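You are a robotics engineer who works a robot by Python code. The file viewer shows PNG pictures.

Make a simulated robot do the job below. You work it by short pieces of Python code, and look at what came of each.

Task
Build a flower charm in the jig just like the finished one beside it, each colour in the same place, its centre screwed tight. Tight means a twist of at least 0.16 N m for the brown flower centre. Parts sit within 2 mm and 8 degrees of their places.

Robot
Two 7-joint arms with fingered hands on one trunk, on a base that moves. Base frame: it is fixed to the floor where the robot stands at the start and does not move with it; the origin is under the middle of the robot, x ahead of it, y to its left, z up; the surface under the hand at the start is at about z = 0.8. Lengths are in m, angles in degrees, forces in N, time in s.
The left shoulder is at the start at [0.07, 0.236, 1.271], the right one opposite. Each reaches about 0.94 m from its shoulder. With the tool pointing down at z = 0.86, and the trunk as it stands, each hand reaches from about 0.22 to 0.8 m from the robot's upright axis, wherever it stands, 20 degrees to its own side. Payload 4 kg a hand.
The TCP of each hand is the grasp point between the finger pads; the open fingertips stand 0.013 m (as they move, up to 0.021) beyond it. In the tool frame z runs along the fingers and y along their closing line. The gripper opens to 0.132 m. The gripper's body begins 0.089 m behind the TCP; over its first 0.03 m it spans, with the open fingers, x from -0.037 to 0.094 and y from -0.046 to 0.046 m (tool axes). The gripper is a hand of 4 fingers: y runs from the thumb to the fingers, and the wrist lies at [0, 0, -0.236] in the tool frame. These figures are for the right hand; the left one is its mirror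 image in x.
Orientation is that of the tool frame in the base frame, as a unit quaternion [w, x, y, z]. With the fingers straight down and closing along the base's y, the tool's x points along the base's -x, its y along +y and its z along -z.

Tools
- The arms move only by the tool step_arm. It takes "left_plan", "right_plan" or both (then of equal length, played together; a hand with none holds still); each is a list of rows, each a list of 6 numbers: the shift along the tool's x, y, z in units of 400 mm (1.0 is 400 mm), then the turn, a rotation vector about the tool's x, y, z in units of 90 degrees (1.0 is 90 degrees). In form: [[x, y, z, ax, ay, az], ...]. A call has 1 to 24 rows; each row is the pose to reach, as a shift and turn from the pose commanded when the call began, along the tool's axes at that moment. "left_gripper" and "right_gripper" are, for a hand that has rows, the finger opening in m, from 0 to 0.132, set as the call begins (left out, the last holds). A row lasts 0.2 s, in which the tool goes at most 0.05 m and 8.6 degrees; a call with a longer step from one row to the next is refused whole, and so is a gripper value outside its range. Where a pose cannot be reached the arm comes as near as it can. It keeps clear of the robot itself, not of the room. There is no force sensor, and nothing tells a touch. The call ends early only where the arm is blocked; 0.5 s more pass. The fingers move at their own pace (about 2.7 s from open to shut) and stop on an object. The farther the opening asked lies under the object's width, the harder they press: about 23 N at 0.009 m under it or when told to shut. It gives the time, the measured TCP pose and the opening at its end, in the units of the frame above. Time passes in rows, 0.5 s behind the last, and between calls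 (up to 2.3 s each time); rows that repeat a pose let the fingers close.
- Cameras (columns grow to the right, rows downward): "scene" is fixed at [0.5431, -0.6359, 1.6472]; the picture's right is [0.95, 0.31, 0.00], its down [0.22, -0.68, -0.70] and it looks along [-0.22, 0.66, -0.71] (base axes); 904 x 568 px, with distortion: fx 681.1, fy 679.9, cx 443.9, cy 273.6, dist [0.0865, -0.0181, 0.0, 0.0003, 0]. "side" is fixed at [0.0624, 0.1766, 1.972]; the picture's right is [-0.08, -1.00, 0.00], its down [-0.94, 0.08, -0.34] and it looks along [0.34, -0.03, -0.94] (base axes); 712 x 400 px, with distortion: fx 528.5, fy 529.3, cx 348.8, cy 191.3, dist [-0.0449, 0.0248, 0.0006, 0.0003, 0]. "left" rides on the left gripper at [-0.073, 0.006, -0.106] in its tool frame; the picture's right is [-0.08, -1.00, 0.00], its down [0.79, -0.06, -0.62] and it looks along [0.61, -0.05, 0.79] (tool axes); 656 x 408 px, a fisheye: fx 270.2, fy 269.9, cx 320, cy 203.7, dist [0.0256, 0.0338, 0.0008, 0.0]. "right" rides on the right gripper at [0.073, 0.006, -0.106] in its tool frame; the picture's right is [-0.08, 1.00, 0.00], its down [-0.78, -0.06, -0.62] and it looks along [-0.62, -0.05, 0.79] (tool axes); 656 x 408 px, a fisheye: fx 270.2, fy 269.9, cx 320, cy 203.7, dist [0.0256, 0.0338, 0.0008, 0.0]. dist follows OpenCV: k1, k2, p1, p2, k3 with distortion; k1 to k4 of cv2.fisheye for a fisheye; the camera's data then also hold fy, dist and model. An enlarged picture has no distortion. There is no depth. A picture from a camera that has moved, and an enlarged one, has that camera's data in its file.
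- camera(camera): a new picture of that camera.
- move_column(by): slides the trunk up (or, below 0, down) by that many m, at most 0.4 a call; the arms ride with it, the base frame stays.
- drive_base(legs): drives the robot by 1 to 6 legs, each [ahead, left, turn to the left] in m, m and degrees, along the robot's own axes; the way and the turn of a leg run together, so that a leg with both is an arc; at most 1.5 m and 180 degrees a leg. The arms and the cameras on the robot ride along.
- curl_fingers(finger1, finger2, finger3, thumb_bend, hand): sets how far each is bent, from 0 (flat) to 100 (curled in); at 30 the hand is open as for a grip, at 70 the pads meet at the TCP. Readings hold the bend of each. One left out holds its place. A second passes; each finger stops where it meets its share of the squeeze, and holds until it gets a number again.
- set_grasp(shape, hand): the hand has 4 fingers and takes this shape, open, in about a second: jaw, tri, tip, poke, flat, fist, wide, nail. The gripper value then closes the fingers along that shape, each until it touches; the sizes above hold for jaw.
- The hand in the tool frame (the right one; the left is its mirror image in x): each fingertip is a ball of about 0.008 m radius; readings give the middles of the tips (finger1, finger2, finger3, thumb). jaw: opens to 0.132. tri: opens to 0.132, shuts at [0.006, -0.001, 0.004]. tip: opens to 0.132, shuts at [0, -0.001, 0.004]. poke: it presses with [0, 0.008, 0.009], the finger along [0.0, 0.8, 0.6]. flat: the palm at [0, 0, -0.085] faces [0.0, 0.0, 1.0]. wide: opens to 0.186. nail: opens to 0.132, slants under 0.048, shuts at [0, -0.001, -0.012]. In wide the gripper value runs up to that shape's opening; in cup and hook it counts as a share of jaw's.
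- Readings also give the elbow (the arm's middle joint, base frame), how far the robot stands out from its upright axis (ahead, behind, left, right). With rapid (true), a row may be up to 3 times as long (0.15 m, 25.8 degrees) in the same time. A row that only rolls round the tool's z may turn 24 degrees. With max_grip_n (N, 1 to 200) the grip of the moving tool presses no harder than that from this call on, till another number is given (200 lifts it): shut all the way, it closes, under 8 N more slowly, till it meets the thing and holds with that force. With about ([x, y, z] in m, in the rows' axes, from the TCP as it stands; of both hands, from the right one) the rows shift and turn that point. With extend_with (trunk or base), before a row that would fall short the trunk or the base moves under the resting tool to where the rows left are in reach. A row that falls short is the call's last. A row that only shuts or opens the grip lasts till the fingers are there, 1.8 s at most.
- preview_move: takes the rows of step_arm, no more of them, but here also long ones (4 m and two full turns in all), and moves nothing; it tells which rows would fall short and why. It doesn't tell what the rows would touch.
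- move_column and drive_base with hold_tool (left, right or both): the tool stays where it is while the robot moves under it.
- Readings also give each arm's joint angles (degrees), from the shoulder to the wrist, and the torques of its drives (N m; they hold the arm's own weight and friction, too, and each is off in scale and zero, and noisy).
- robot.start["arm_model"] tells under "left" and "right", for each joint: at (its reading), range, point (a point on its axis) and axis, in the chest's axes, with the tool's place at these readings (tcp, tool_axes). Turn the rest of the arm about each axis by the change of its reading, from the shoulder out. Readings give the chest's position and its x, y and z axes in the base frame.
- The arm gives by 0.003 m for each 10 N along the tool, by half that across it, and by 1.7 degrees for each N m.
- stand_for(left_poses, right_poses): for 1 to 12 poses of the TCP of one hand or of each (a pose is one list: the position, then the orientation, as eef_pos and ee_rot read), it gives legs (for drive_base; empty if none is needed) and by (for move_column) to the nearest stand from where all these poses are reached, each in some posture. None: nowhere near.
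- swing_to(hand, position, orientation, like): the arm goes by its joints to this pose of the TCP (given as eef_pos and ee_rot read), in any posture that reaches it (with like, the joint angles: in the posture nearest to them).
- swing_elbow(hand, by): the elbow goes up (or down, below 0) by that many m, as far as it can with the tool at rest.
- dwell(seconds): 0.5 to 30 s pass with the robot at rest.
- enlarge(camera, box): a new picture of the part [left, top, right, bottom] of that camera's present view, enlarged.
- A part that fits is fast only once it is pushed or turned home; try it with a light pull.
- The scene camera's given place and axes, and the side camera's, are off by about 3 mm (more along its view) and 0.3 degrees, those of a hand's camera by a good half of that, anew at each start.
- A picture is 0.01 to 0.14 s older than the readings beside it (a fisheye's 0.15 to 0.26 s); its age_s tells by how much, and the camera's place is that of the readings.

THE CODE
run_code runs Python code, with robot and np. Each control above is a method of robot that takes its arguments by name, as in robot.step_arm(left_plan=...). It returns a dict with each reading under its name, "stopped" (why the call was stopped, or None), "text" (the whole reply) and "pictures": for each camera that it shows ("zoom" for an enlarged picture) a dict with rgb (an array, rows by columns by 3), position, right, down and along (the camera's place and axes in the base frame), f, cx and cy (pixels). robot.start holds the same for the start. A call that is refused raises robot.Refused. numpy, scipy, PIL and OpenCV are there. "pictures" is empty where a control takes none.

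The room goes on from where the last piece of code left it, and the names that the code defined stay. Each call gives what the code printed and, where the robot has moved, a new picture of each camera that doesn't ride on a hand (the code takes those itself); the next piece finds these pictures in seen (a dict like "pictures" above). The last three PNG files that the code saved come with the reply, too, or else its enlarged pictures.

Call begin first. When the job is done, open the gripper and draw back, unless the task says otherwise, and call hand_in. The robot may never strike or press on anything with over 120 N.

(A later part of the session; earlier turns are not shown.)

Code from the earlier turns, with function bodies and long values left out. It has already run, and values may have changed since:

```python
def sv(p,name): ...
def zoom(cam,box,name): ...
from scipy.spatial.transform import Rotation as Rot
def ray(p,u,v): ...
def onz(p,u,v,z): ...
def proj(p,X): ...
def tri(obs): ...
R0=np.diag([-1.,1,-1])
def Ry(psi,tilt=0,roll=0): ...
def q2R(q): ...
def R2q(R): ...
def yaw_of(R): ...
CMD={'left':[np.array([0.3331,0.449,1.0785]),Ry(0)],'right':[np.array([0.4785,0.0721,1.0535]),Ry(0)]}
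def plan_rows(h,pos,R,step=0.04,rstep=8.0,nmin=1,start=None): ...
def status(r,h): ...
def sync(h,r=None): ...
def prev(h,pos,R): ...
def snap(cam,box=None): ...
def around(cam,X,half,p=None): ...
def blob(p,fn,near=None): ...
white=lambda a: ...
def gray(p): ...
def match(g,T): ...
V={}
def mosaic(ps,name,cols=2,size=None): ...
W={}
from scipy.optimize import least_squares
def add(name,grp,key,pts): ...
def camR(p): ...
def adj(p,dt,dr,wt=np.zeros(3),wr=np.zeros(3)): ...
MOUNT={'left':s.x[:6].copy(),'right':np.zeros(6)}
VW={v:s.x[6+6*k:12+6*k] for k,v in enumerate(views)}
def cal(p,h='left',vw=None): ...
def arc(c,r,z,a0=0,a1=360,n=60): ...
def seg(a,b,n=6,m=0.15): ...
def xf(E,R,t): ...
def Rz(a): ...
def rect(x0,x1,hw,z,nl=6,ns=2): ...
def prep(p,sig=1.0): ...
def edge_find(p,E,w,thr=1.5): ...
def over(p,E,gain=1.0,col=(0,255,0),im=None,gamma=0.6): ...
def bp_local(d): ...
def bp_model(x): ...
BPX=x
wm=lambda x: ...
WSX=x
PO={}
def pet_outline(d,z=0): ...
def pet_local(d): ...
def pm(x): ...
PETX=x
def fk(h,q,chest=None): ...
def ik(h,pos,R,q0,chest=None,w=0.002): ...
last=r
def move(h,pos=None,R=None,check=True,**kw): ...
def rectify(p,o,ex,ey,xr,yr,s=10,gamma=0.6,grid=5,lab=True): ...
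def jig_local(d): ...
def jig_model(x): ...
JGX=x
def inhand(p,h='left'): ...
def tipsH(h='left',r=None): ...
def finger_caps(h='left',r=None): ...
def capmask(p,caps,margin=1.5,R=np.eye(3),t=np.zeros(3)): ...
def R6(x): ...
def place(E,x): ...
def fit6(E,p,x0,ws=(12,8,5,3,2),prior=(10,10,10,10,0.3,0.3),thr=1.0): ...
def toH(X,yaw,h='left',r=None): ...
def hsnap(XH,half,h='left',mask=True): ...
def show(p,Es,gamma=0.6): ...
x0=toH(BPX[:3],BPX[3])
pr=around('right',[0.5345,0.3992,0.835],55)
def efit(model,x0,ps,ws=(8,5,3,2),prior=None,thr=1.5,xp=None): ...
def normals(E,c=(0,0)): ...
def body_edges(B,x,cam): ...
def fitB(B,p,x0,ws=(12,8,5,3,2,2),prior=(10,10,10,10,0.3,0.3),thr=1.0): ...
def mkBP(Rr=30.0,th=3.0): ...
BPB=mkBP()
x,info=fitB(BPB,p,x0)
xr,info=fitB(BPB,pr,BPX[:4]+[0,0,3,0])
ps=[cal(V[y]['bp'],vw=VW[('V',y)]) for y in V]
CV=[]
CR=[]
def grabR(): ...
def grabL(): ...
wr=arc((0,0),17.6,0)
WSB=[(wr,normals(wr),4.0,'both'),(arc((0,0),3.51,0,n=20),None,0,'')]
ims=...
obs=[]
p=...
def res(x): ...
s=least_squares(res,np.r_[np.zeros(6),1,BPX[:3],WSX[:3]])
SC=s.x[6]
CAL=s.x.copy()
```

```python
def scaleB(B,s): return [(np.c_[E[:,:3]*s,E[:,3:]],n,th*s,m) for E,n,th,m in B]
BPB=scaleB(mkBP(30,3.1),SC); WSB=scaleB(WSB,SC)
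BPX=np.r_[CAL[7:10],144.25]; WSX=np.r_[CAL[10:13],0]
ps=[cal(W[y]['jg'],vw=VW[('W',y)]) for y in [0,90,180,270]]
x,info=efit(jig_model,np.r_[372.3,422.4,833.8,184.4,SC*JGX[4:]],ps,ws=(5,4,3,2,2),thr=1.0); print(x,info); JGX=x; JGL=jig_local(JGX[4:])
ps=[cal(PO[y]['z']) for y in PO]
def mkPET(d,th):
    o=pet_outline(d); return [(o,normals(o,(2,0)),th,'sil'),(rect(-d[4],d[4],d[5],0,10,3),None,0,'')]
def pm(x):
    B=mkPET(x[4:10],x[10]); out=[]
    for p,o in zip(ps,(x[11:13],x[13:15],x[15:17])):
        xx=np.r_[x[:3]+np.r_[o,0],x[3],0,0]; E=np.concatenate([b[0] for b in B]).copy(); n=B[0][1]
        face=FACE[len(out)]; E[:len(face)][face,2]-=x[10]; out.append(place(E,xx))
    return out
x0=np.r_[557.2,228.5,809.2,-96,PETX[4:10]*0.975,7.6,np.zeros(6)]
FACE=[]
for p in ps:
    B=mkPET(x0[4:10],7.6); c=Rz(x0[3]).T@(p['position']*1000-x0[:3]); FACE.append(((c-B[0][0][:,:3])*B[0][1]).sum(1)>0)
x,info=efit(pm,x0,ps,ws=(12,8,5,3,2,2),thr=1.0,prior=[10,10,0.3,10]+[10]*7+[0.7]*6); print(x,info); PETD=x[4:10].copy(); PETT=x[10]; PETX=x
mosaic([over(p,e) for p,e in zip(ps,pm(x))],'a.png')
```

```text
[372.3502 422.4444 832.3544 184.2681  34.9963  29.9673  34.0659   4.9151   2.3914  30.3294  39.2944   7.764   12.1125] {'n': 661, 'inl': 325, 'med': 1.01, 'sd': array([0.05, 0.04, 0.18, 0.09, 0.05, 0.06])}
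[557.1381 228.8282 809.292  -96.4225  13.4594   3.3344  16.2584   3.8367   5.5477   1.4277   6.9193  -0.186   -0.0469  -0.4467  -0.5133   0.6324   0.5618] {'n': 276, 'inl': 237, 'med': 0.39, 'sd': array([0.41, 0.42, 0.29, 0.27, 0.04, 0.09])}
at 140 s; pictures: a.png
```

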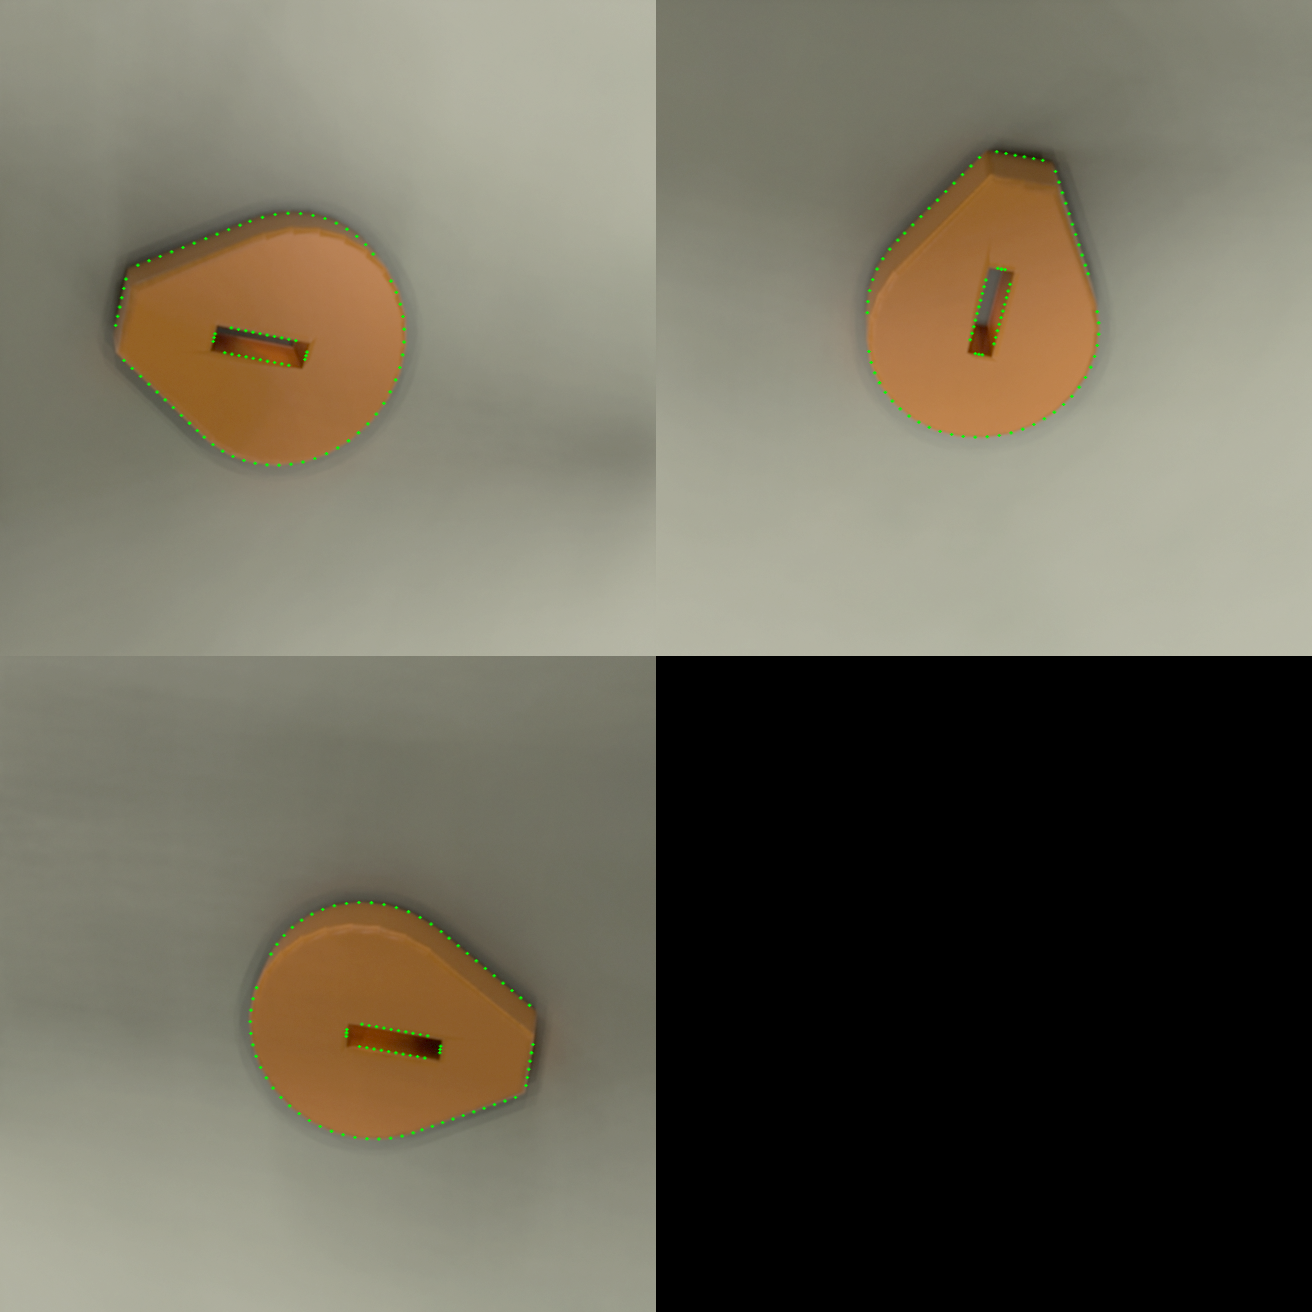

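```python
ps=[cal(W[y]['jg']) for y in [0,90,180,270]]
def jm(x): return [jig_model(np.r_[x[:3]+x[13+4*k:16+4*k],x[3]+x[16+4*k],x[4:13]]) for k in range(4)]
x,info=efit(jm,np.r_[372.3,422.4,833.5,184.4,34.62,29.6,33.5,4.9,2.35,30.1,39.1,7.73,12.2,np.zeros(16)],ps,ws=(8,5,4,3,2,2),thr=1.0,prior=[3,3,3,3,0.02]+[1]*8+[0.6,0.6,0.6,0.15]*4); print(x,info); JGX=x[:13]; JGL=jig_local(JGX[4:])
mosaic([over(p,e,gamma=0.8) for p,e in zip(ps,jm(x))],'b.png')
move('left',[0.5345,0.3993,0.92],Ry(120),verbose=False,grip=0.018)
move('left',[0.5345,0.3993,0.90],Ry(234.2),verbose=False)
move('right',[0.50,0.20,0.89],Ry(85,-45))
move('left',[0.5345,0.3993,0.866],hold=3)
def measure(B,Xw,half=100,**kw):
    x0=toH(Xw[:3],Xw[3]); p=hsnap(x0,half); x,info=fitB(B,p,x0,**kw); print('H',np.round(x,2),info,'exp',np.round(x0,1)); return x,p
x,p=measure(BPB,BPX); print(tipsH())
def rview(X,half=55,gamma=0.6):
    pr=around('right',X,half); return np.rot90((255*(pr['rgb']/255.)**gamma).astype(np.uint8),2),pr
im,pr=rview([0.5345,0.3992,0.84])
mosaic([show(p,[body_edges(BPB,x,p['position'])]),im],'a.png')
```

```text
[372.2541 422.3243 833.4387 184.3373  34.6233  29.5647  33.4909   4.9006   2.3617  30.115   39.2118   7.747   12.1997   1.1309   0.3397  -0.0205   0.0134
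  -0.6464   0.3174   0.0156  -0.0327  -0.0433  -0.7655  -0.1713   0.0443  -0.443    0.1053   0.1738  -0.0251] {'n': 694, 'inl': 483, 'med': 0.57, 'sd': array([0.3 , 0.3 , 0.37, 0.11, 0.02, 0.07])}
right t 148.3 pos [0.5021, 0.1977, 0.8887] yaw 85.0 err mm [ 2.1 -2.3 -1.3] deg [-0.3  0.1  0. ] gap 0.1321 stop None q [85.7, 8.5, -119.3, 88.9, -15.4, 0.4, -5.9]
left t 149.2 pos [0.5348, 0.3997, 0.8671] yaw -125.7 err mm [0.3 0.4 1.1] deg [0.  0.2 0.1] gap 0.0184 stop None q [81.0, 57.0, -96.2, 86.0, -76.0, -4.1, 83.1]
H [ -0.37   0.57 -44.48 -89.97   0.01  -0.01] {'n': 154, 'inl': 106, 'med': 0.45, 'sd': array([0.14, 0.07, 0.32, 0.18, 0.24, 0.24])} exp [  0.5  -0.  -44.9 -89.9]
[[ 22.4 102.6  12. ]
 [  0.2  16.6  -4.8]
 [-23.5 102.8  12. ]
 [  0.6 -17.9  -3.3]]
at 149 s; pictures: scene, side, b.png, a.png
```

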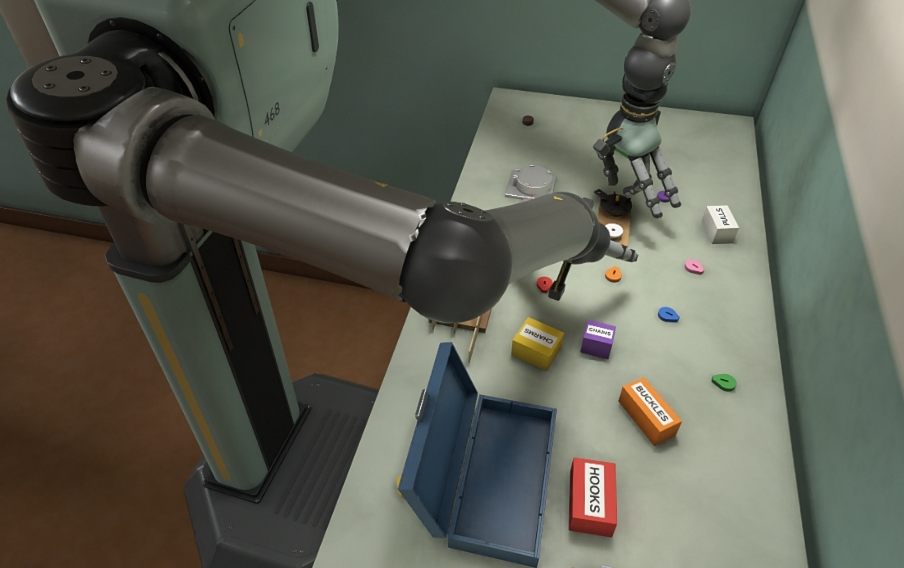

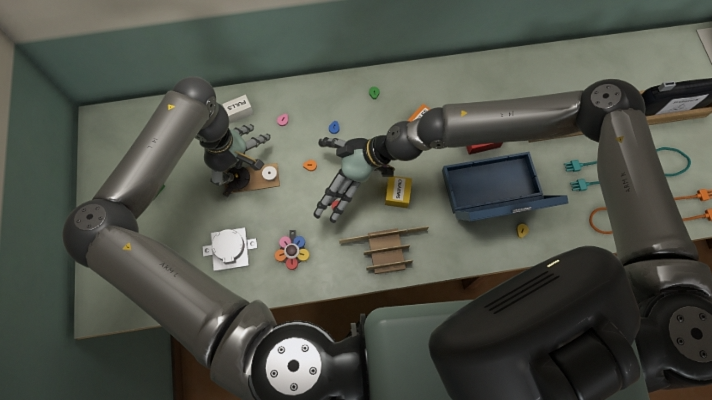

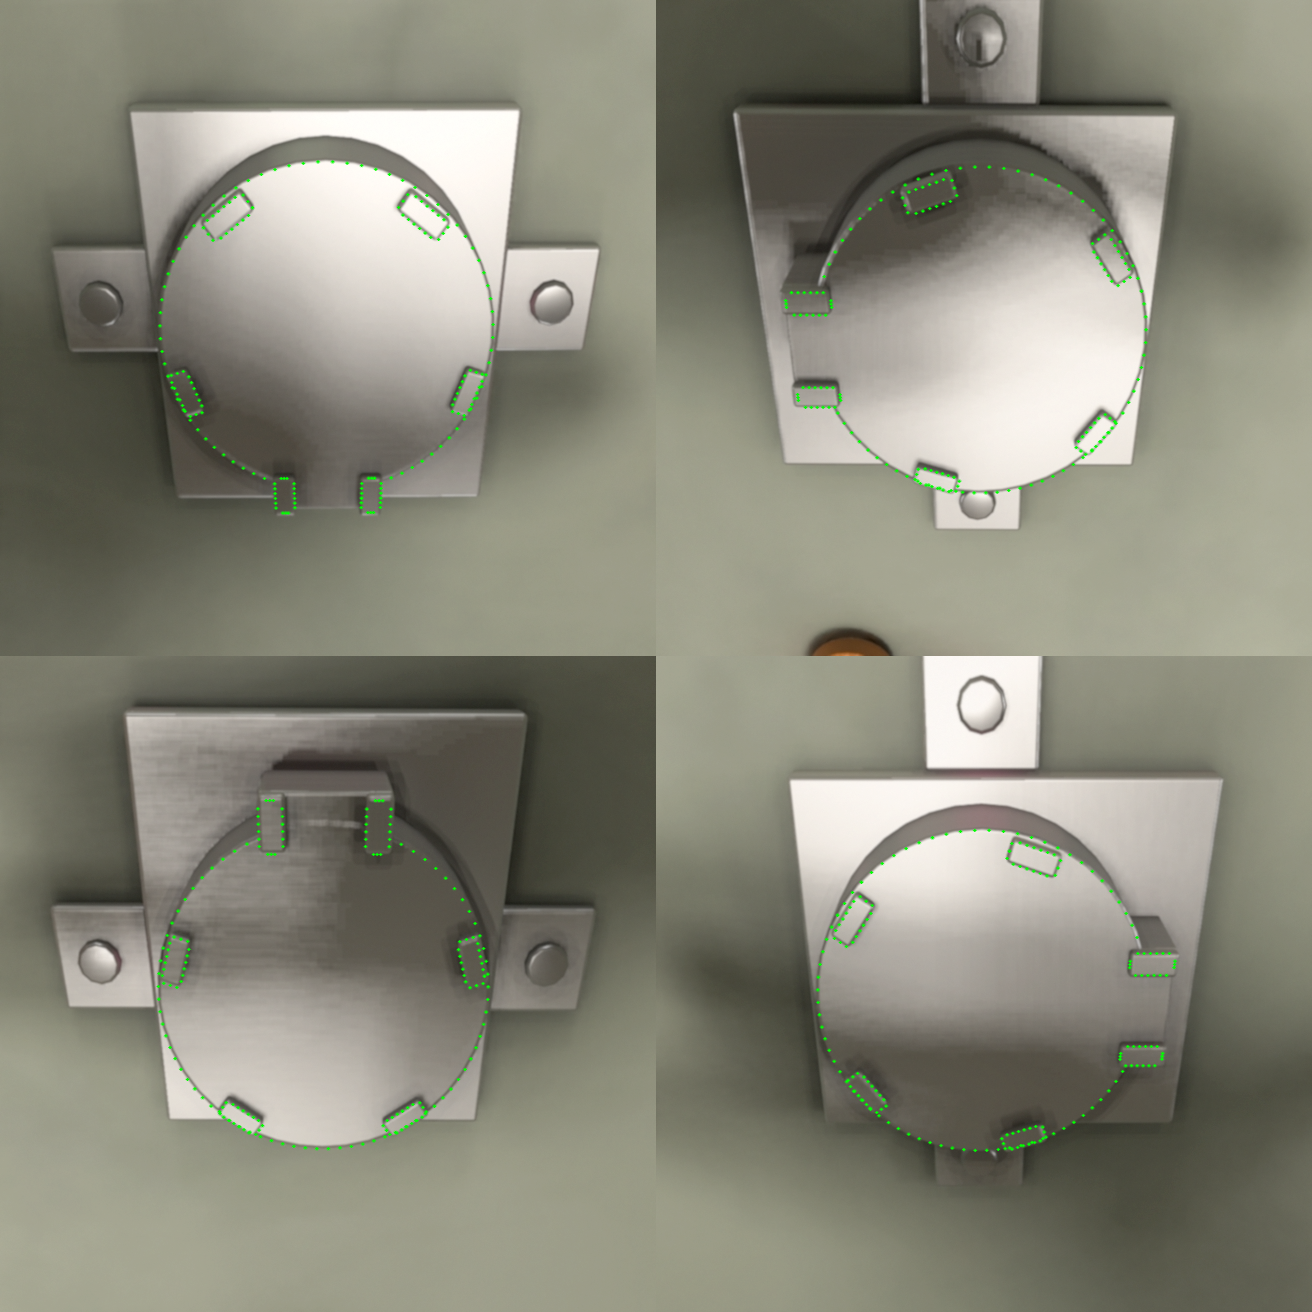

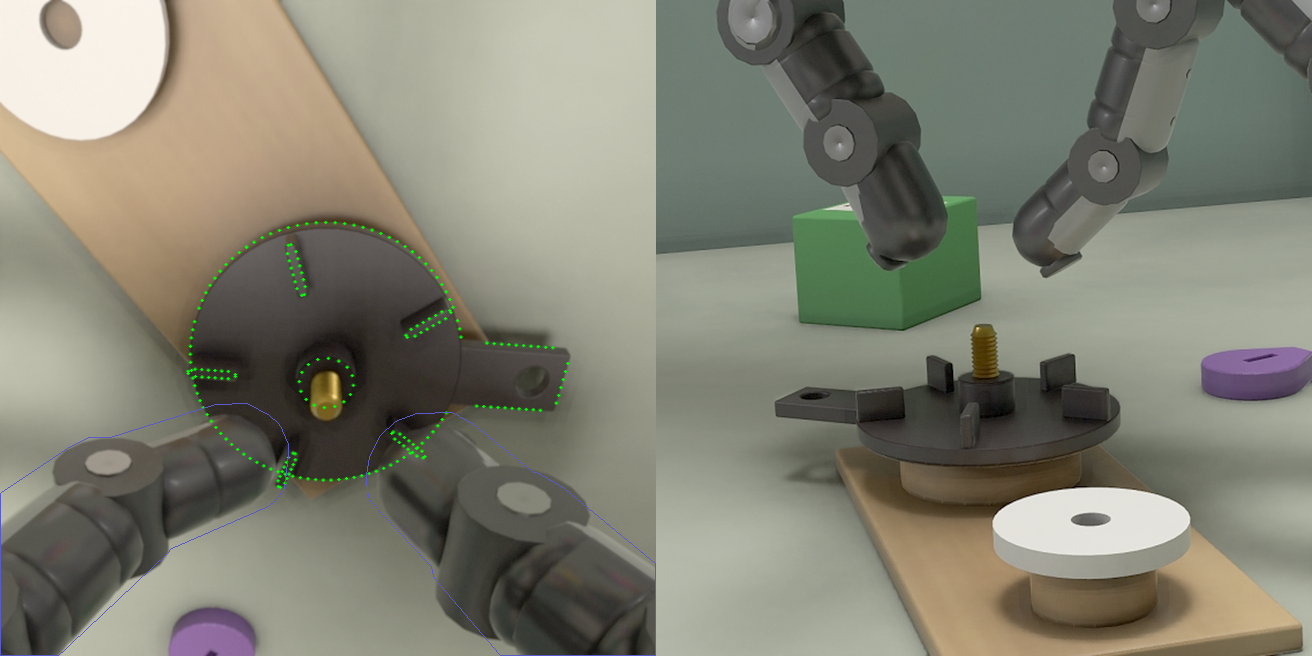

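```python
def nudge(d,dyaw=0,h='left',**kw):
    Rh=CMD[h][1]@R0; kw.setdefault('hold',3); kw.setdefault('step',0.005); kw.setdefault('verbose',False)
    return move(h,CMD[h][0]+Rh@np.array(d,float)*1e-3,Rz(dyaw)@CMD[h][1],**kw)
nudge([-0.4,0.5,-20]); x,p=measure(BPB,BPX)
nudge([x[0],x[1],x[2]+19.7]); x,p=measure(BPB,BPX)
im,pr=rview([0.5345,0.3992,0.835],45)
mosaic([show(p,[body_edges(BPB,x,p['position'])]),im],'a.png'); status(last,'left')
```

```text
H [ -0.24  -0.61 -24.54 -90.03   0.06  -0.01] {'n': 148, 'inl': 106, 'med': 0.45, 'sd': array([0.14, 0.07, 0.27, 0.17, 0.22, 0.23])} exp [ -0.2  -1.6 -23.8 -89.9]
H [  0.44  -0.36 -20.09 -90.04   0.08  -0.01] {'n': 149, 'inl': 108, 'med': 0.46, 'sd': array([0.13, 0.07, 0.25, 0.16, 0.22, 0.22])} exp [  0.3  -0.3 -19.7 -89.9]
left t 151.8 pos [0.5349, 0.3994, 0.8419] yaw -125.7 err mm [ 0.1 -0.5  0.7] deg [-0.   0.3  0.1] gap 0.0184 stop None q [78.4, 55.8, -96.6, 83.7, -73.2, -4.8, 81.9]
at 152 s; pictures: scene, side, a.png
```

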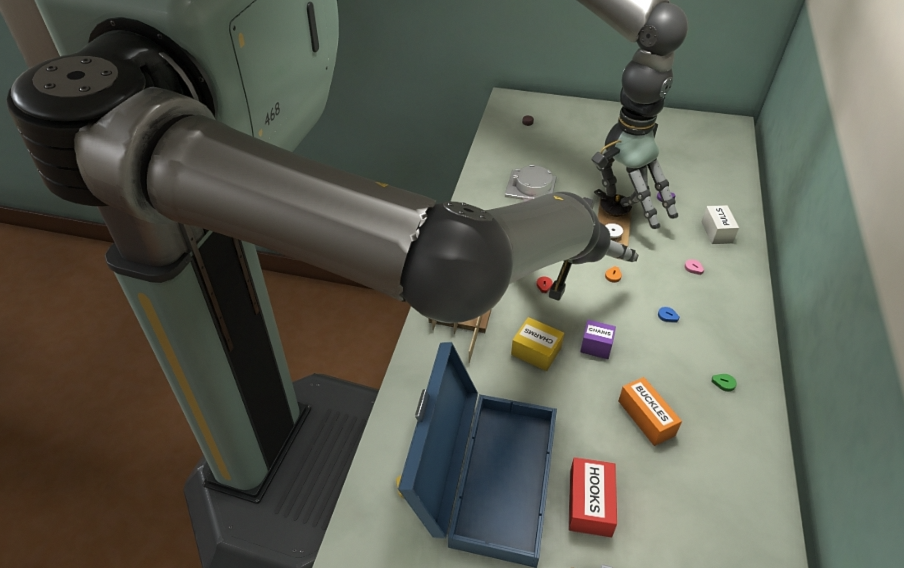

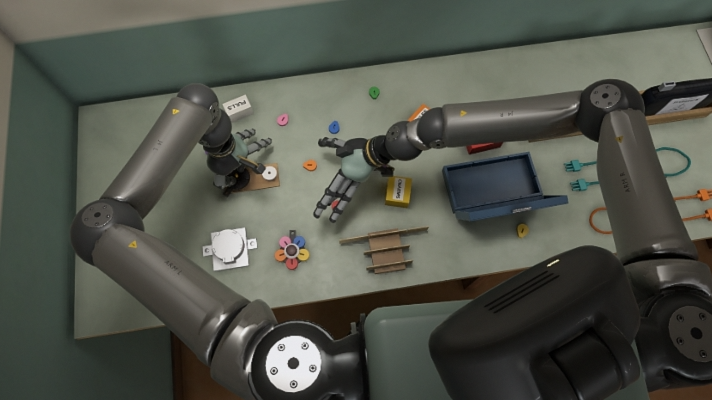

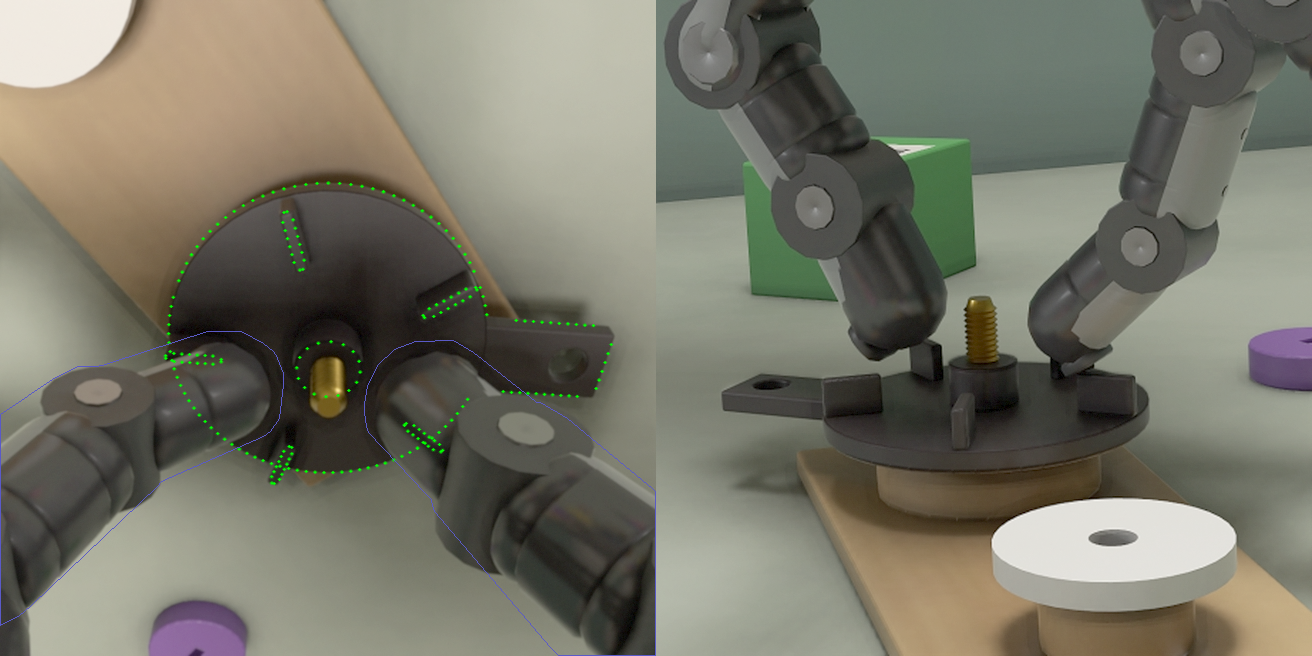

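```python
move('left',grip=0.011,hold=5)
nudge([0.2,0,-2.5]); x,p=measure(BPB,BPX)
im1,pr=rview([0.5345,0.3992,0.835],45); a=show(p,[body_edges(BPB,x,p['position'])])
mosaic([a,im1],'a.png'); status(last,'left'); print(tipsH())
```

```text
left t 153.8 pos [0.5349, 0.3995, 0.8419] yaw -125.7 err mm [ 0.1 -0.4  0.7] deg [-0.   0.3  0.1] gap 0.0095 stop None q [78.4, 55.8, -96.6, 83.7, -73.2, -4.8, 81.9]
H [  0.21   0.55 -17.88 -90.13   0.05  -0.  ] {'n': 141, 'inl': 98, 'med': 0.47, 'sd': array([0.13, 0.07, 0.25, 0.16, 0.22, 0.22])} exp [ -0.5  -0.4 -17.3 -89.9]
left t 154.7 pos [0.5345, 0.3987, 0.8395] yaw -125.7 err mm [-0.2 -1.   0.8] deg [-0.   0.3  0.1] gap 0.0096 stop None q [78.2, 55.8, -96.7, 83.7, -72.9, -4.9, 81.8]
[[ 22.8 100.    8.9]
 [  0.6  13.5  -5.5]
 [-22.7 100.9  10.5]
 [  0.2 -15.2  -5.1]]
at 155 s; pictures: scene, side, a.png
```

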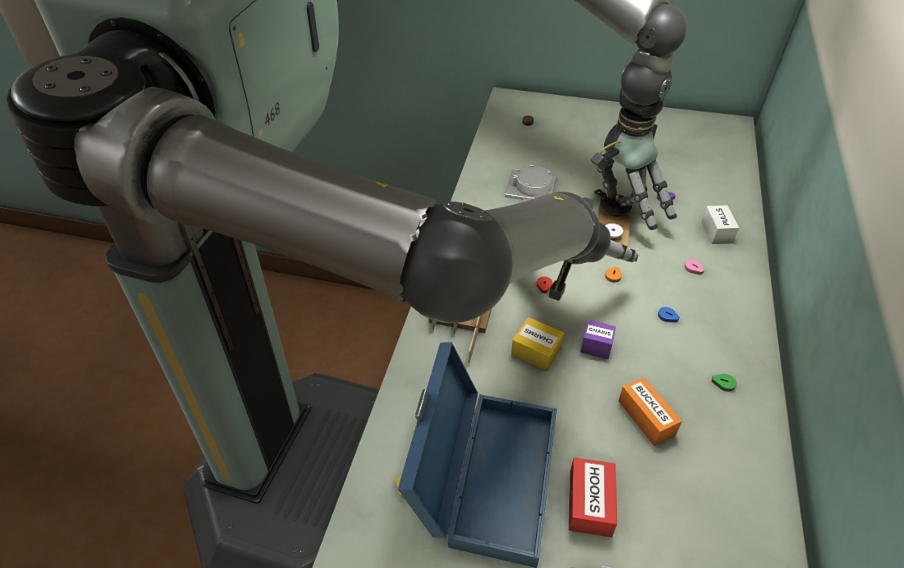

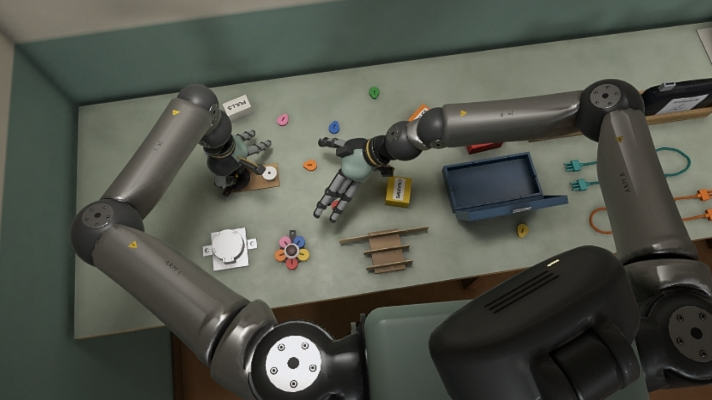

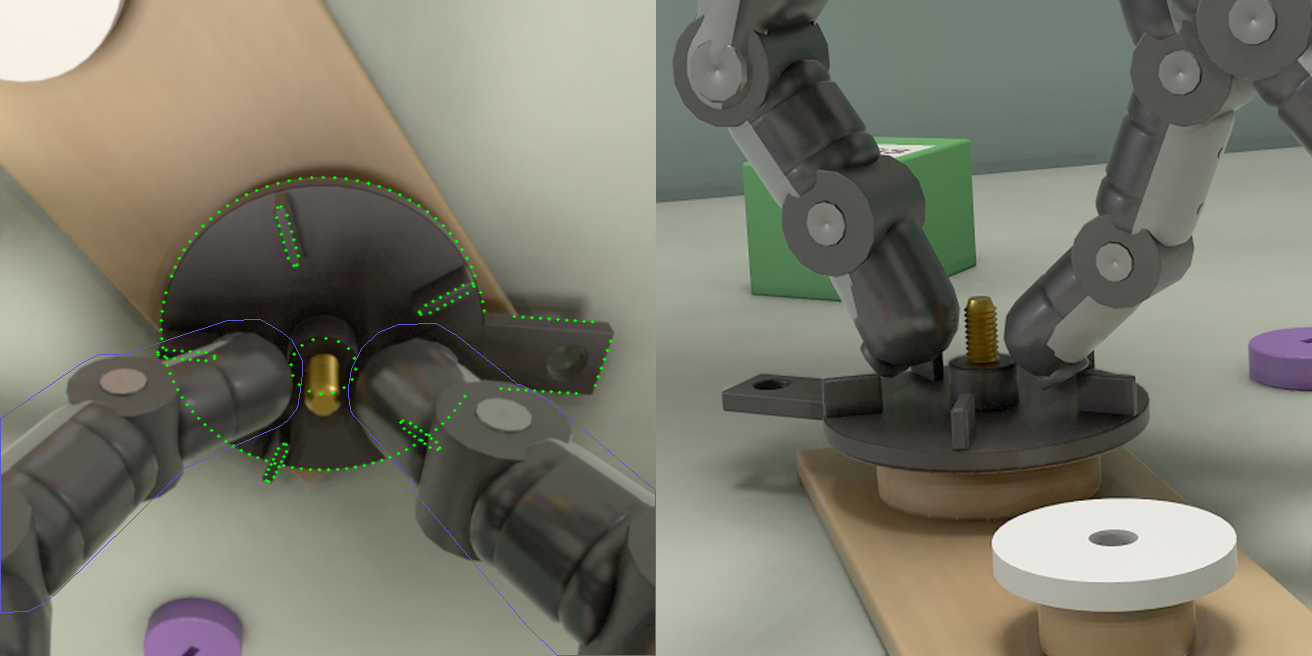

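```python
nudge([0,0.3,0.8])
move('left',grip=0.0,max_grip_n=7,hold=12); print(tipsH())
x,p=measure(BPB,BPX); a=show(p,[body_edges(BPB,x,p['position'])]); im1,pr=rview([0.5345,0.3992,0.835],45)
nudge([0,0,12],step=0.003)
p=hsnap(x,100); x2,info=fitB(BPB,p,x,prior=(5,5,5,5,3,3)); print(x2,info); b=show(p,[body_edges(BPB,x2,p['position'])]); im2,pr=rview([0.5345,0.3992,0.835],45)
mosaic([a,im1,b,im2],'a.png'); status(last,'left'); print(tipsH())
```

```text
left t 159.0 pos [0.5348, 0.4003, 0.8395] yaw -125.7 err mm [-0.1  0.8  0. ] deg [-0.   0.3  0.1] gap 0.0019 stop None q [78.3, 55.7, -96.6, 83.4, -73.0, -4.8, 81.7]
[[ 23.1  84.1  -2.3]
 [ -1.1   8.5  -4.5]
 [-22.8  78.6  -2.7]
 [ -0.4 -12.1  -3.3]]
H [  1.33  -0.23 -18.07 -90.2    0.02  -0.13] {'n': 131, 'inl': 74, 'med': 0.77, 'sd': array([0.16, 0.09, 0.32, 0.19, 0.23, 0.27])} exp [  1.    0.3 -17.3 -89.9]
[  1.5022  -0.6548 -18.226  -90.9945   0.4979  -4.2904] {'n': 144, 'inl': 108, 'med': 0.42, 'sd': array([0.13, 0.07, 0.25, 0.16, 0.31, 0.32])}
left t 160.7 pos [0.5344, 0.3978, 0.8524] yaw -125.7 err mm [-0.5 -1.7  0.9] deg [-0.   0.3  0.1] gap 0.0013 stop None q [79.2, 56.4, -96.0, 84.9, -74.5, -4.7, 82.5]
[[ 24.1  93.    4.1]
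 [ -0.8   8.8  -6.4]
 [-23.6  89.5   2.4]
 [ -0.4 -12.1  -3.3]]
at 161 s; pictures: scene, side, a.png
```

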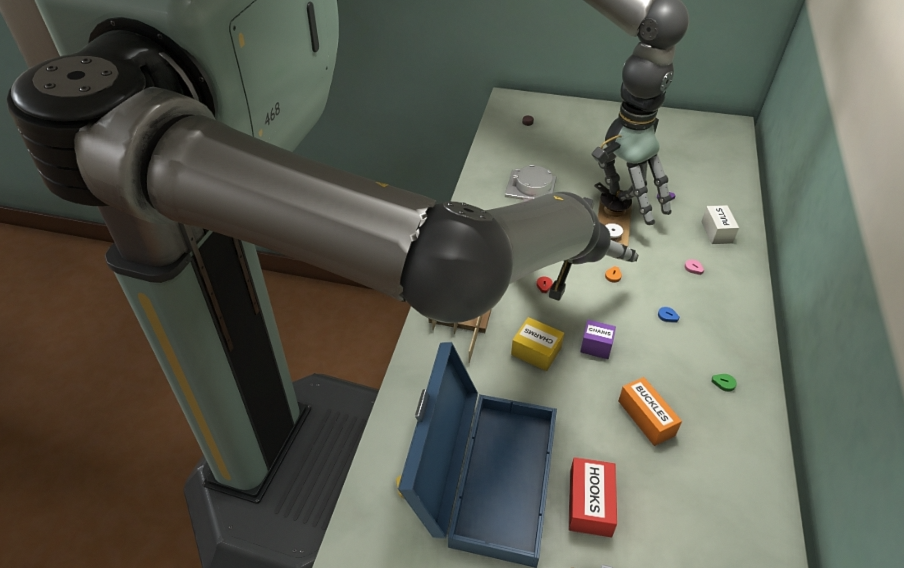

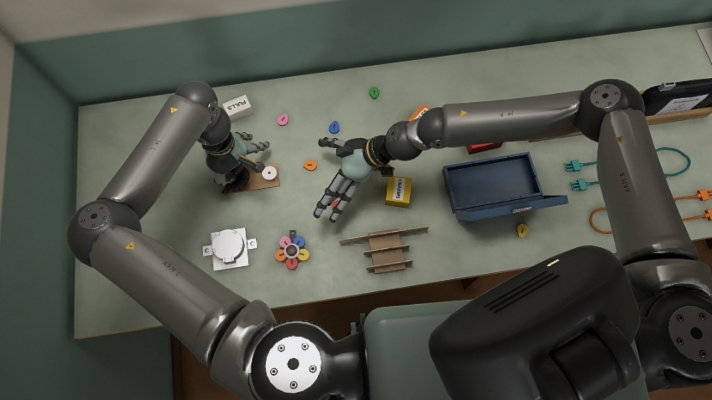

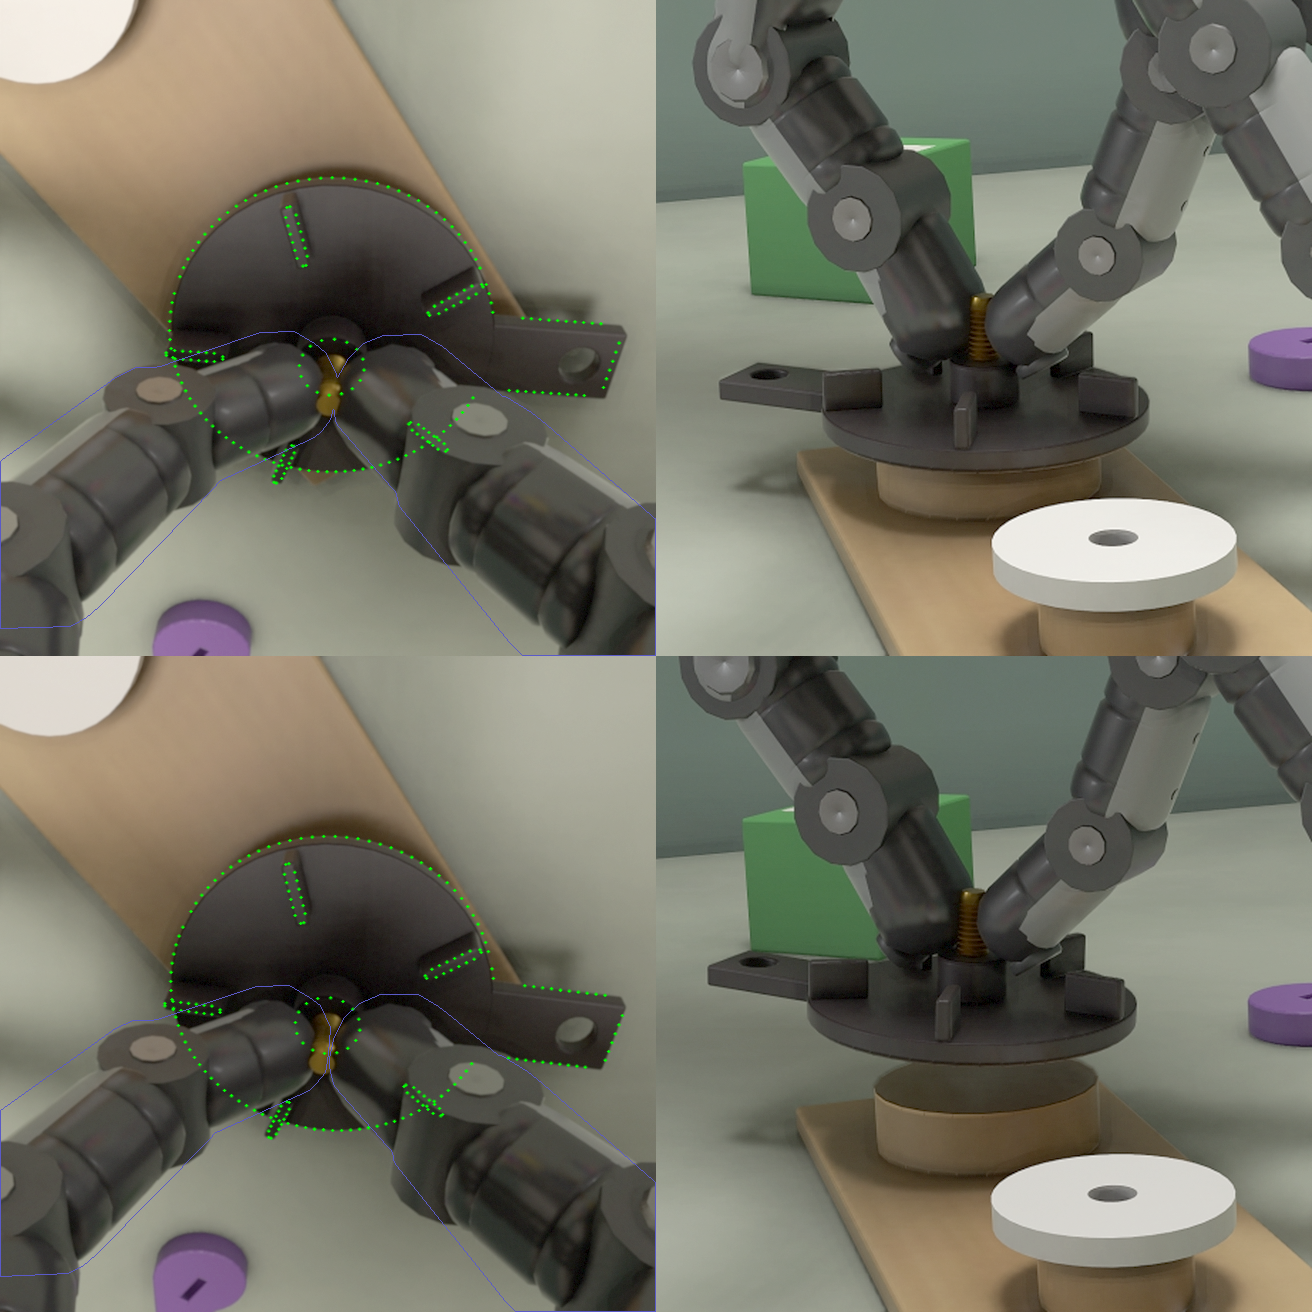

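```python
def held(B,x,half=100,prior=(5,5,5,5,4,4),**kw):
    p=hsnap(x,half); x2,info=fitB(B,p,x,prior=prior,**kw); print('held',np.round(x2,2),info); return x2,p
last=robot.dwell(seconds=2); x3,p=held(BPB,x2); print(tipsH())
last=robot.dwell(seconds=3); x3,p=held(BPB,x3); print(tipsH(),last['left_finger_gap'],last['left_bend'])
im2,pr=rview([0.5345,0.3992,0.835],45)
mosaic([show(p,[body_edges(BPB,x3,p['position'])]),im2],'a.png')
```

```text
held [  1.5   -0.67 -18.22 -90.97   0.53  -4.32] {'n': 145, 'inl': 109, 'med': 0.44, 'sd': array([0.13, 0.07, 0.25, 0.16, 0.31, 0.31])}
[[ 22.8  94.2   5.2]
 [ -0.8   8.8  -6.4]
 [-22.7  90.3   3.1]
 [ -0.4 -12.1  -3.3]]
held [  1.51  -0.67 -18.19 -90.97   0.57  -4.27] {'n': 145, 'inl': 109, 'med': 0.47, 'sd': array([0.13, 0.07, 0.26, 0.16, 0.31, 0.32])}
[[ 22.8  94.2   5.2]
 [ -0.8   8.8  -6.4]
 [-22.7  90.3   3.1]
 [ -0.4 -12.1  -3.3]] 0.0013 [9.0, 69.0, 15.0, 69.0]
at 166 s; pictures: scene, side, a.png
```

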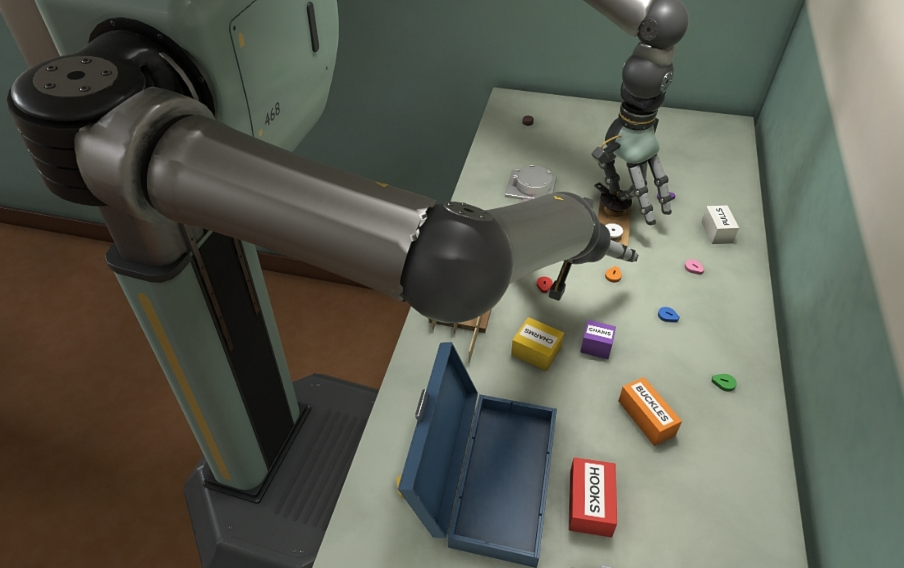

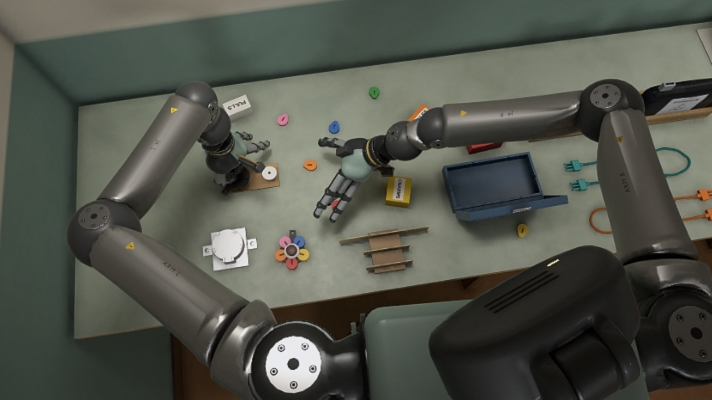

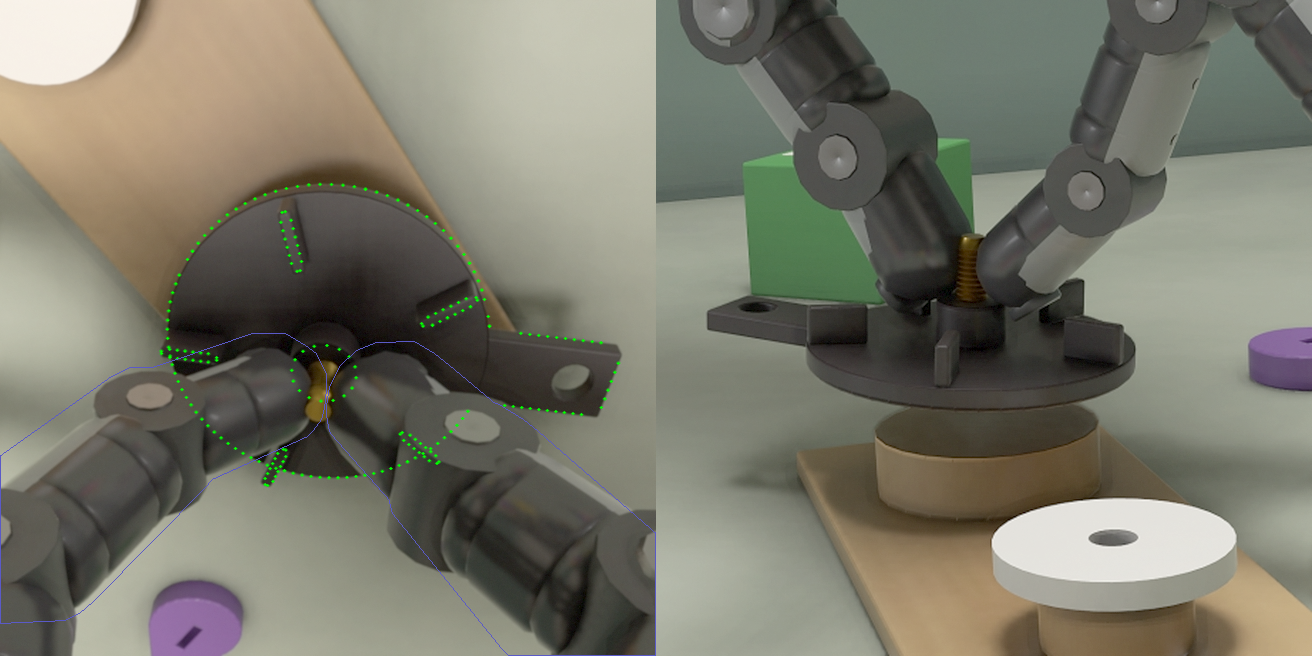

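```python
def hand_for(xH,Xw,yaw):
    Rh=Rz(yaw)@R6(xH).T
    return (np.array(Xw)-Rh@xH[:3])*1e-3,Rh@R0
XB=x3
nudge([0,0,30],step=0.008)
pos,R=hand_for(XB,JGX[:3]+[0,0,3+35],JGX[3]); move('left',pos,R,step=0.015,rstep=4)
move('right',[0.425,0.225,0.89],Ry(100,-45))
pos,R=hand_for(XB,JGX[:3]+[0,0,3+12],JGX[3]); move('left',pos,R,step=0.008,hold=3)
XB,p=held(BPB,XB,half=115)
def rel2H(Xw,yaw,h='left'):
    Rh=CMD[h][1]@R0; pos=np.array(last[h+'_eef_pos'])*1000; M=Rh.T@Rz(yaw)
    yw=np.degrees(np.arctan2(M[1,0]-M[0,1],M[0,0]+M[1,1])); rv=Rot.from_matrix(Rz(yw).T@M).as_rotvec(degrees=True)
    return np.r_[Rh.T@(np.array(Xw)-pos),yw,rv[:2]]
xj=rel2H(JGX[:3],JGX[3]); print(xj)
im2,pr=rview(JGX[:3]*1e-3+[0,0,0.01],50)
mosaic([show(p,[body_edges(BPB,XB,p['position']),place(JGL,xj)]),im2],'a.png')
```

```text
left t 170.1 pos [0.3714, 0.4234, 0.8884] yaw -84.8 err mm [-0.  -0.2 -1.2] deg [ 0.   0.3 -0.1] gap 0.0012 stop None q [75.7, 85.5, -93.0, 123.6, -73.3, -13.7, 131.6]
right t 170.9 pos [0.4259, 0.2205, 0.8885] yaw 99.7 err mm [ 0.9 -4.5 -1.5] deg [-0.1  0.1 -0.2] gap 0.1321 stop None q [86.7, 5.6, -119.6, 92.4, -16.4, 6.2, -12.7]
left t 172.1 pos [0.3709, 0.4232, 0.8654] yaw -84.8 err mm [-0.5 -0.4 -1.2] deg [ 0.   0.3 -0.1] gap 0.0012 stop None q [73.1, 84.3, -94.4, 121.6, -69.6, -15.6, 130.0]
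held [  1.11  -0.69 -19.07 -91.71   0.31  -3.94] {'n': 138, 'inl': 119, 'med': 0.39, 'sd': array([0.16, 0.08, 0.31, 0.22, 0.36, 0.46])}
[  1.2764  -1.1202 -31.9569 -90.966    0.5724  -4.2693]
at 172 s; pictures: scene, side, a.png
```

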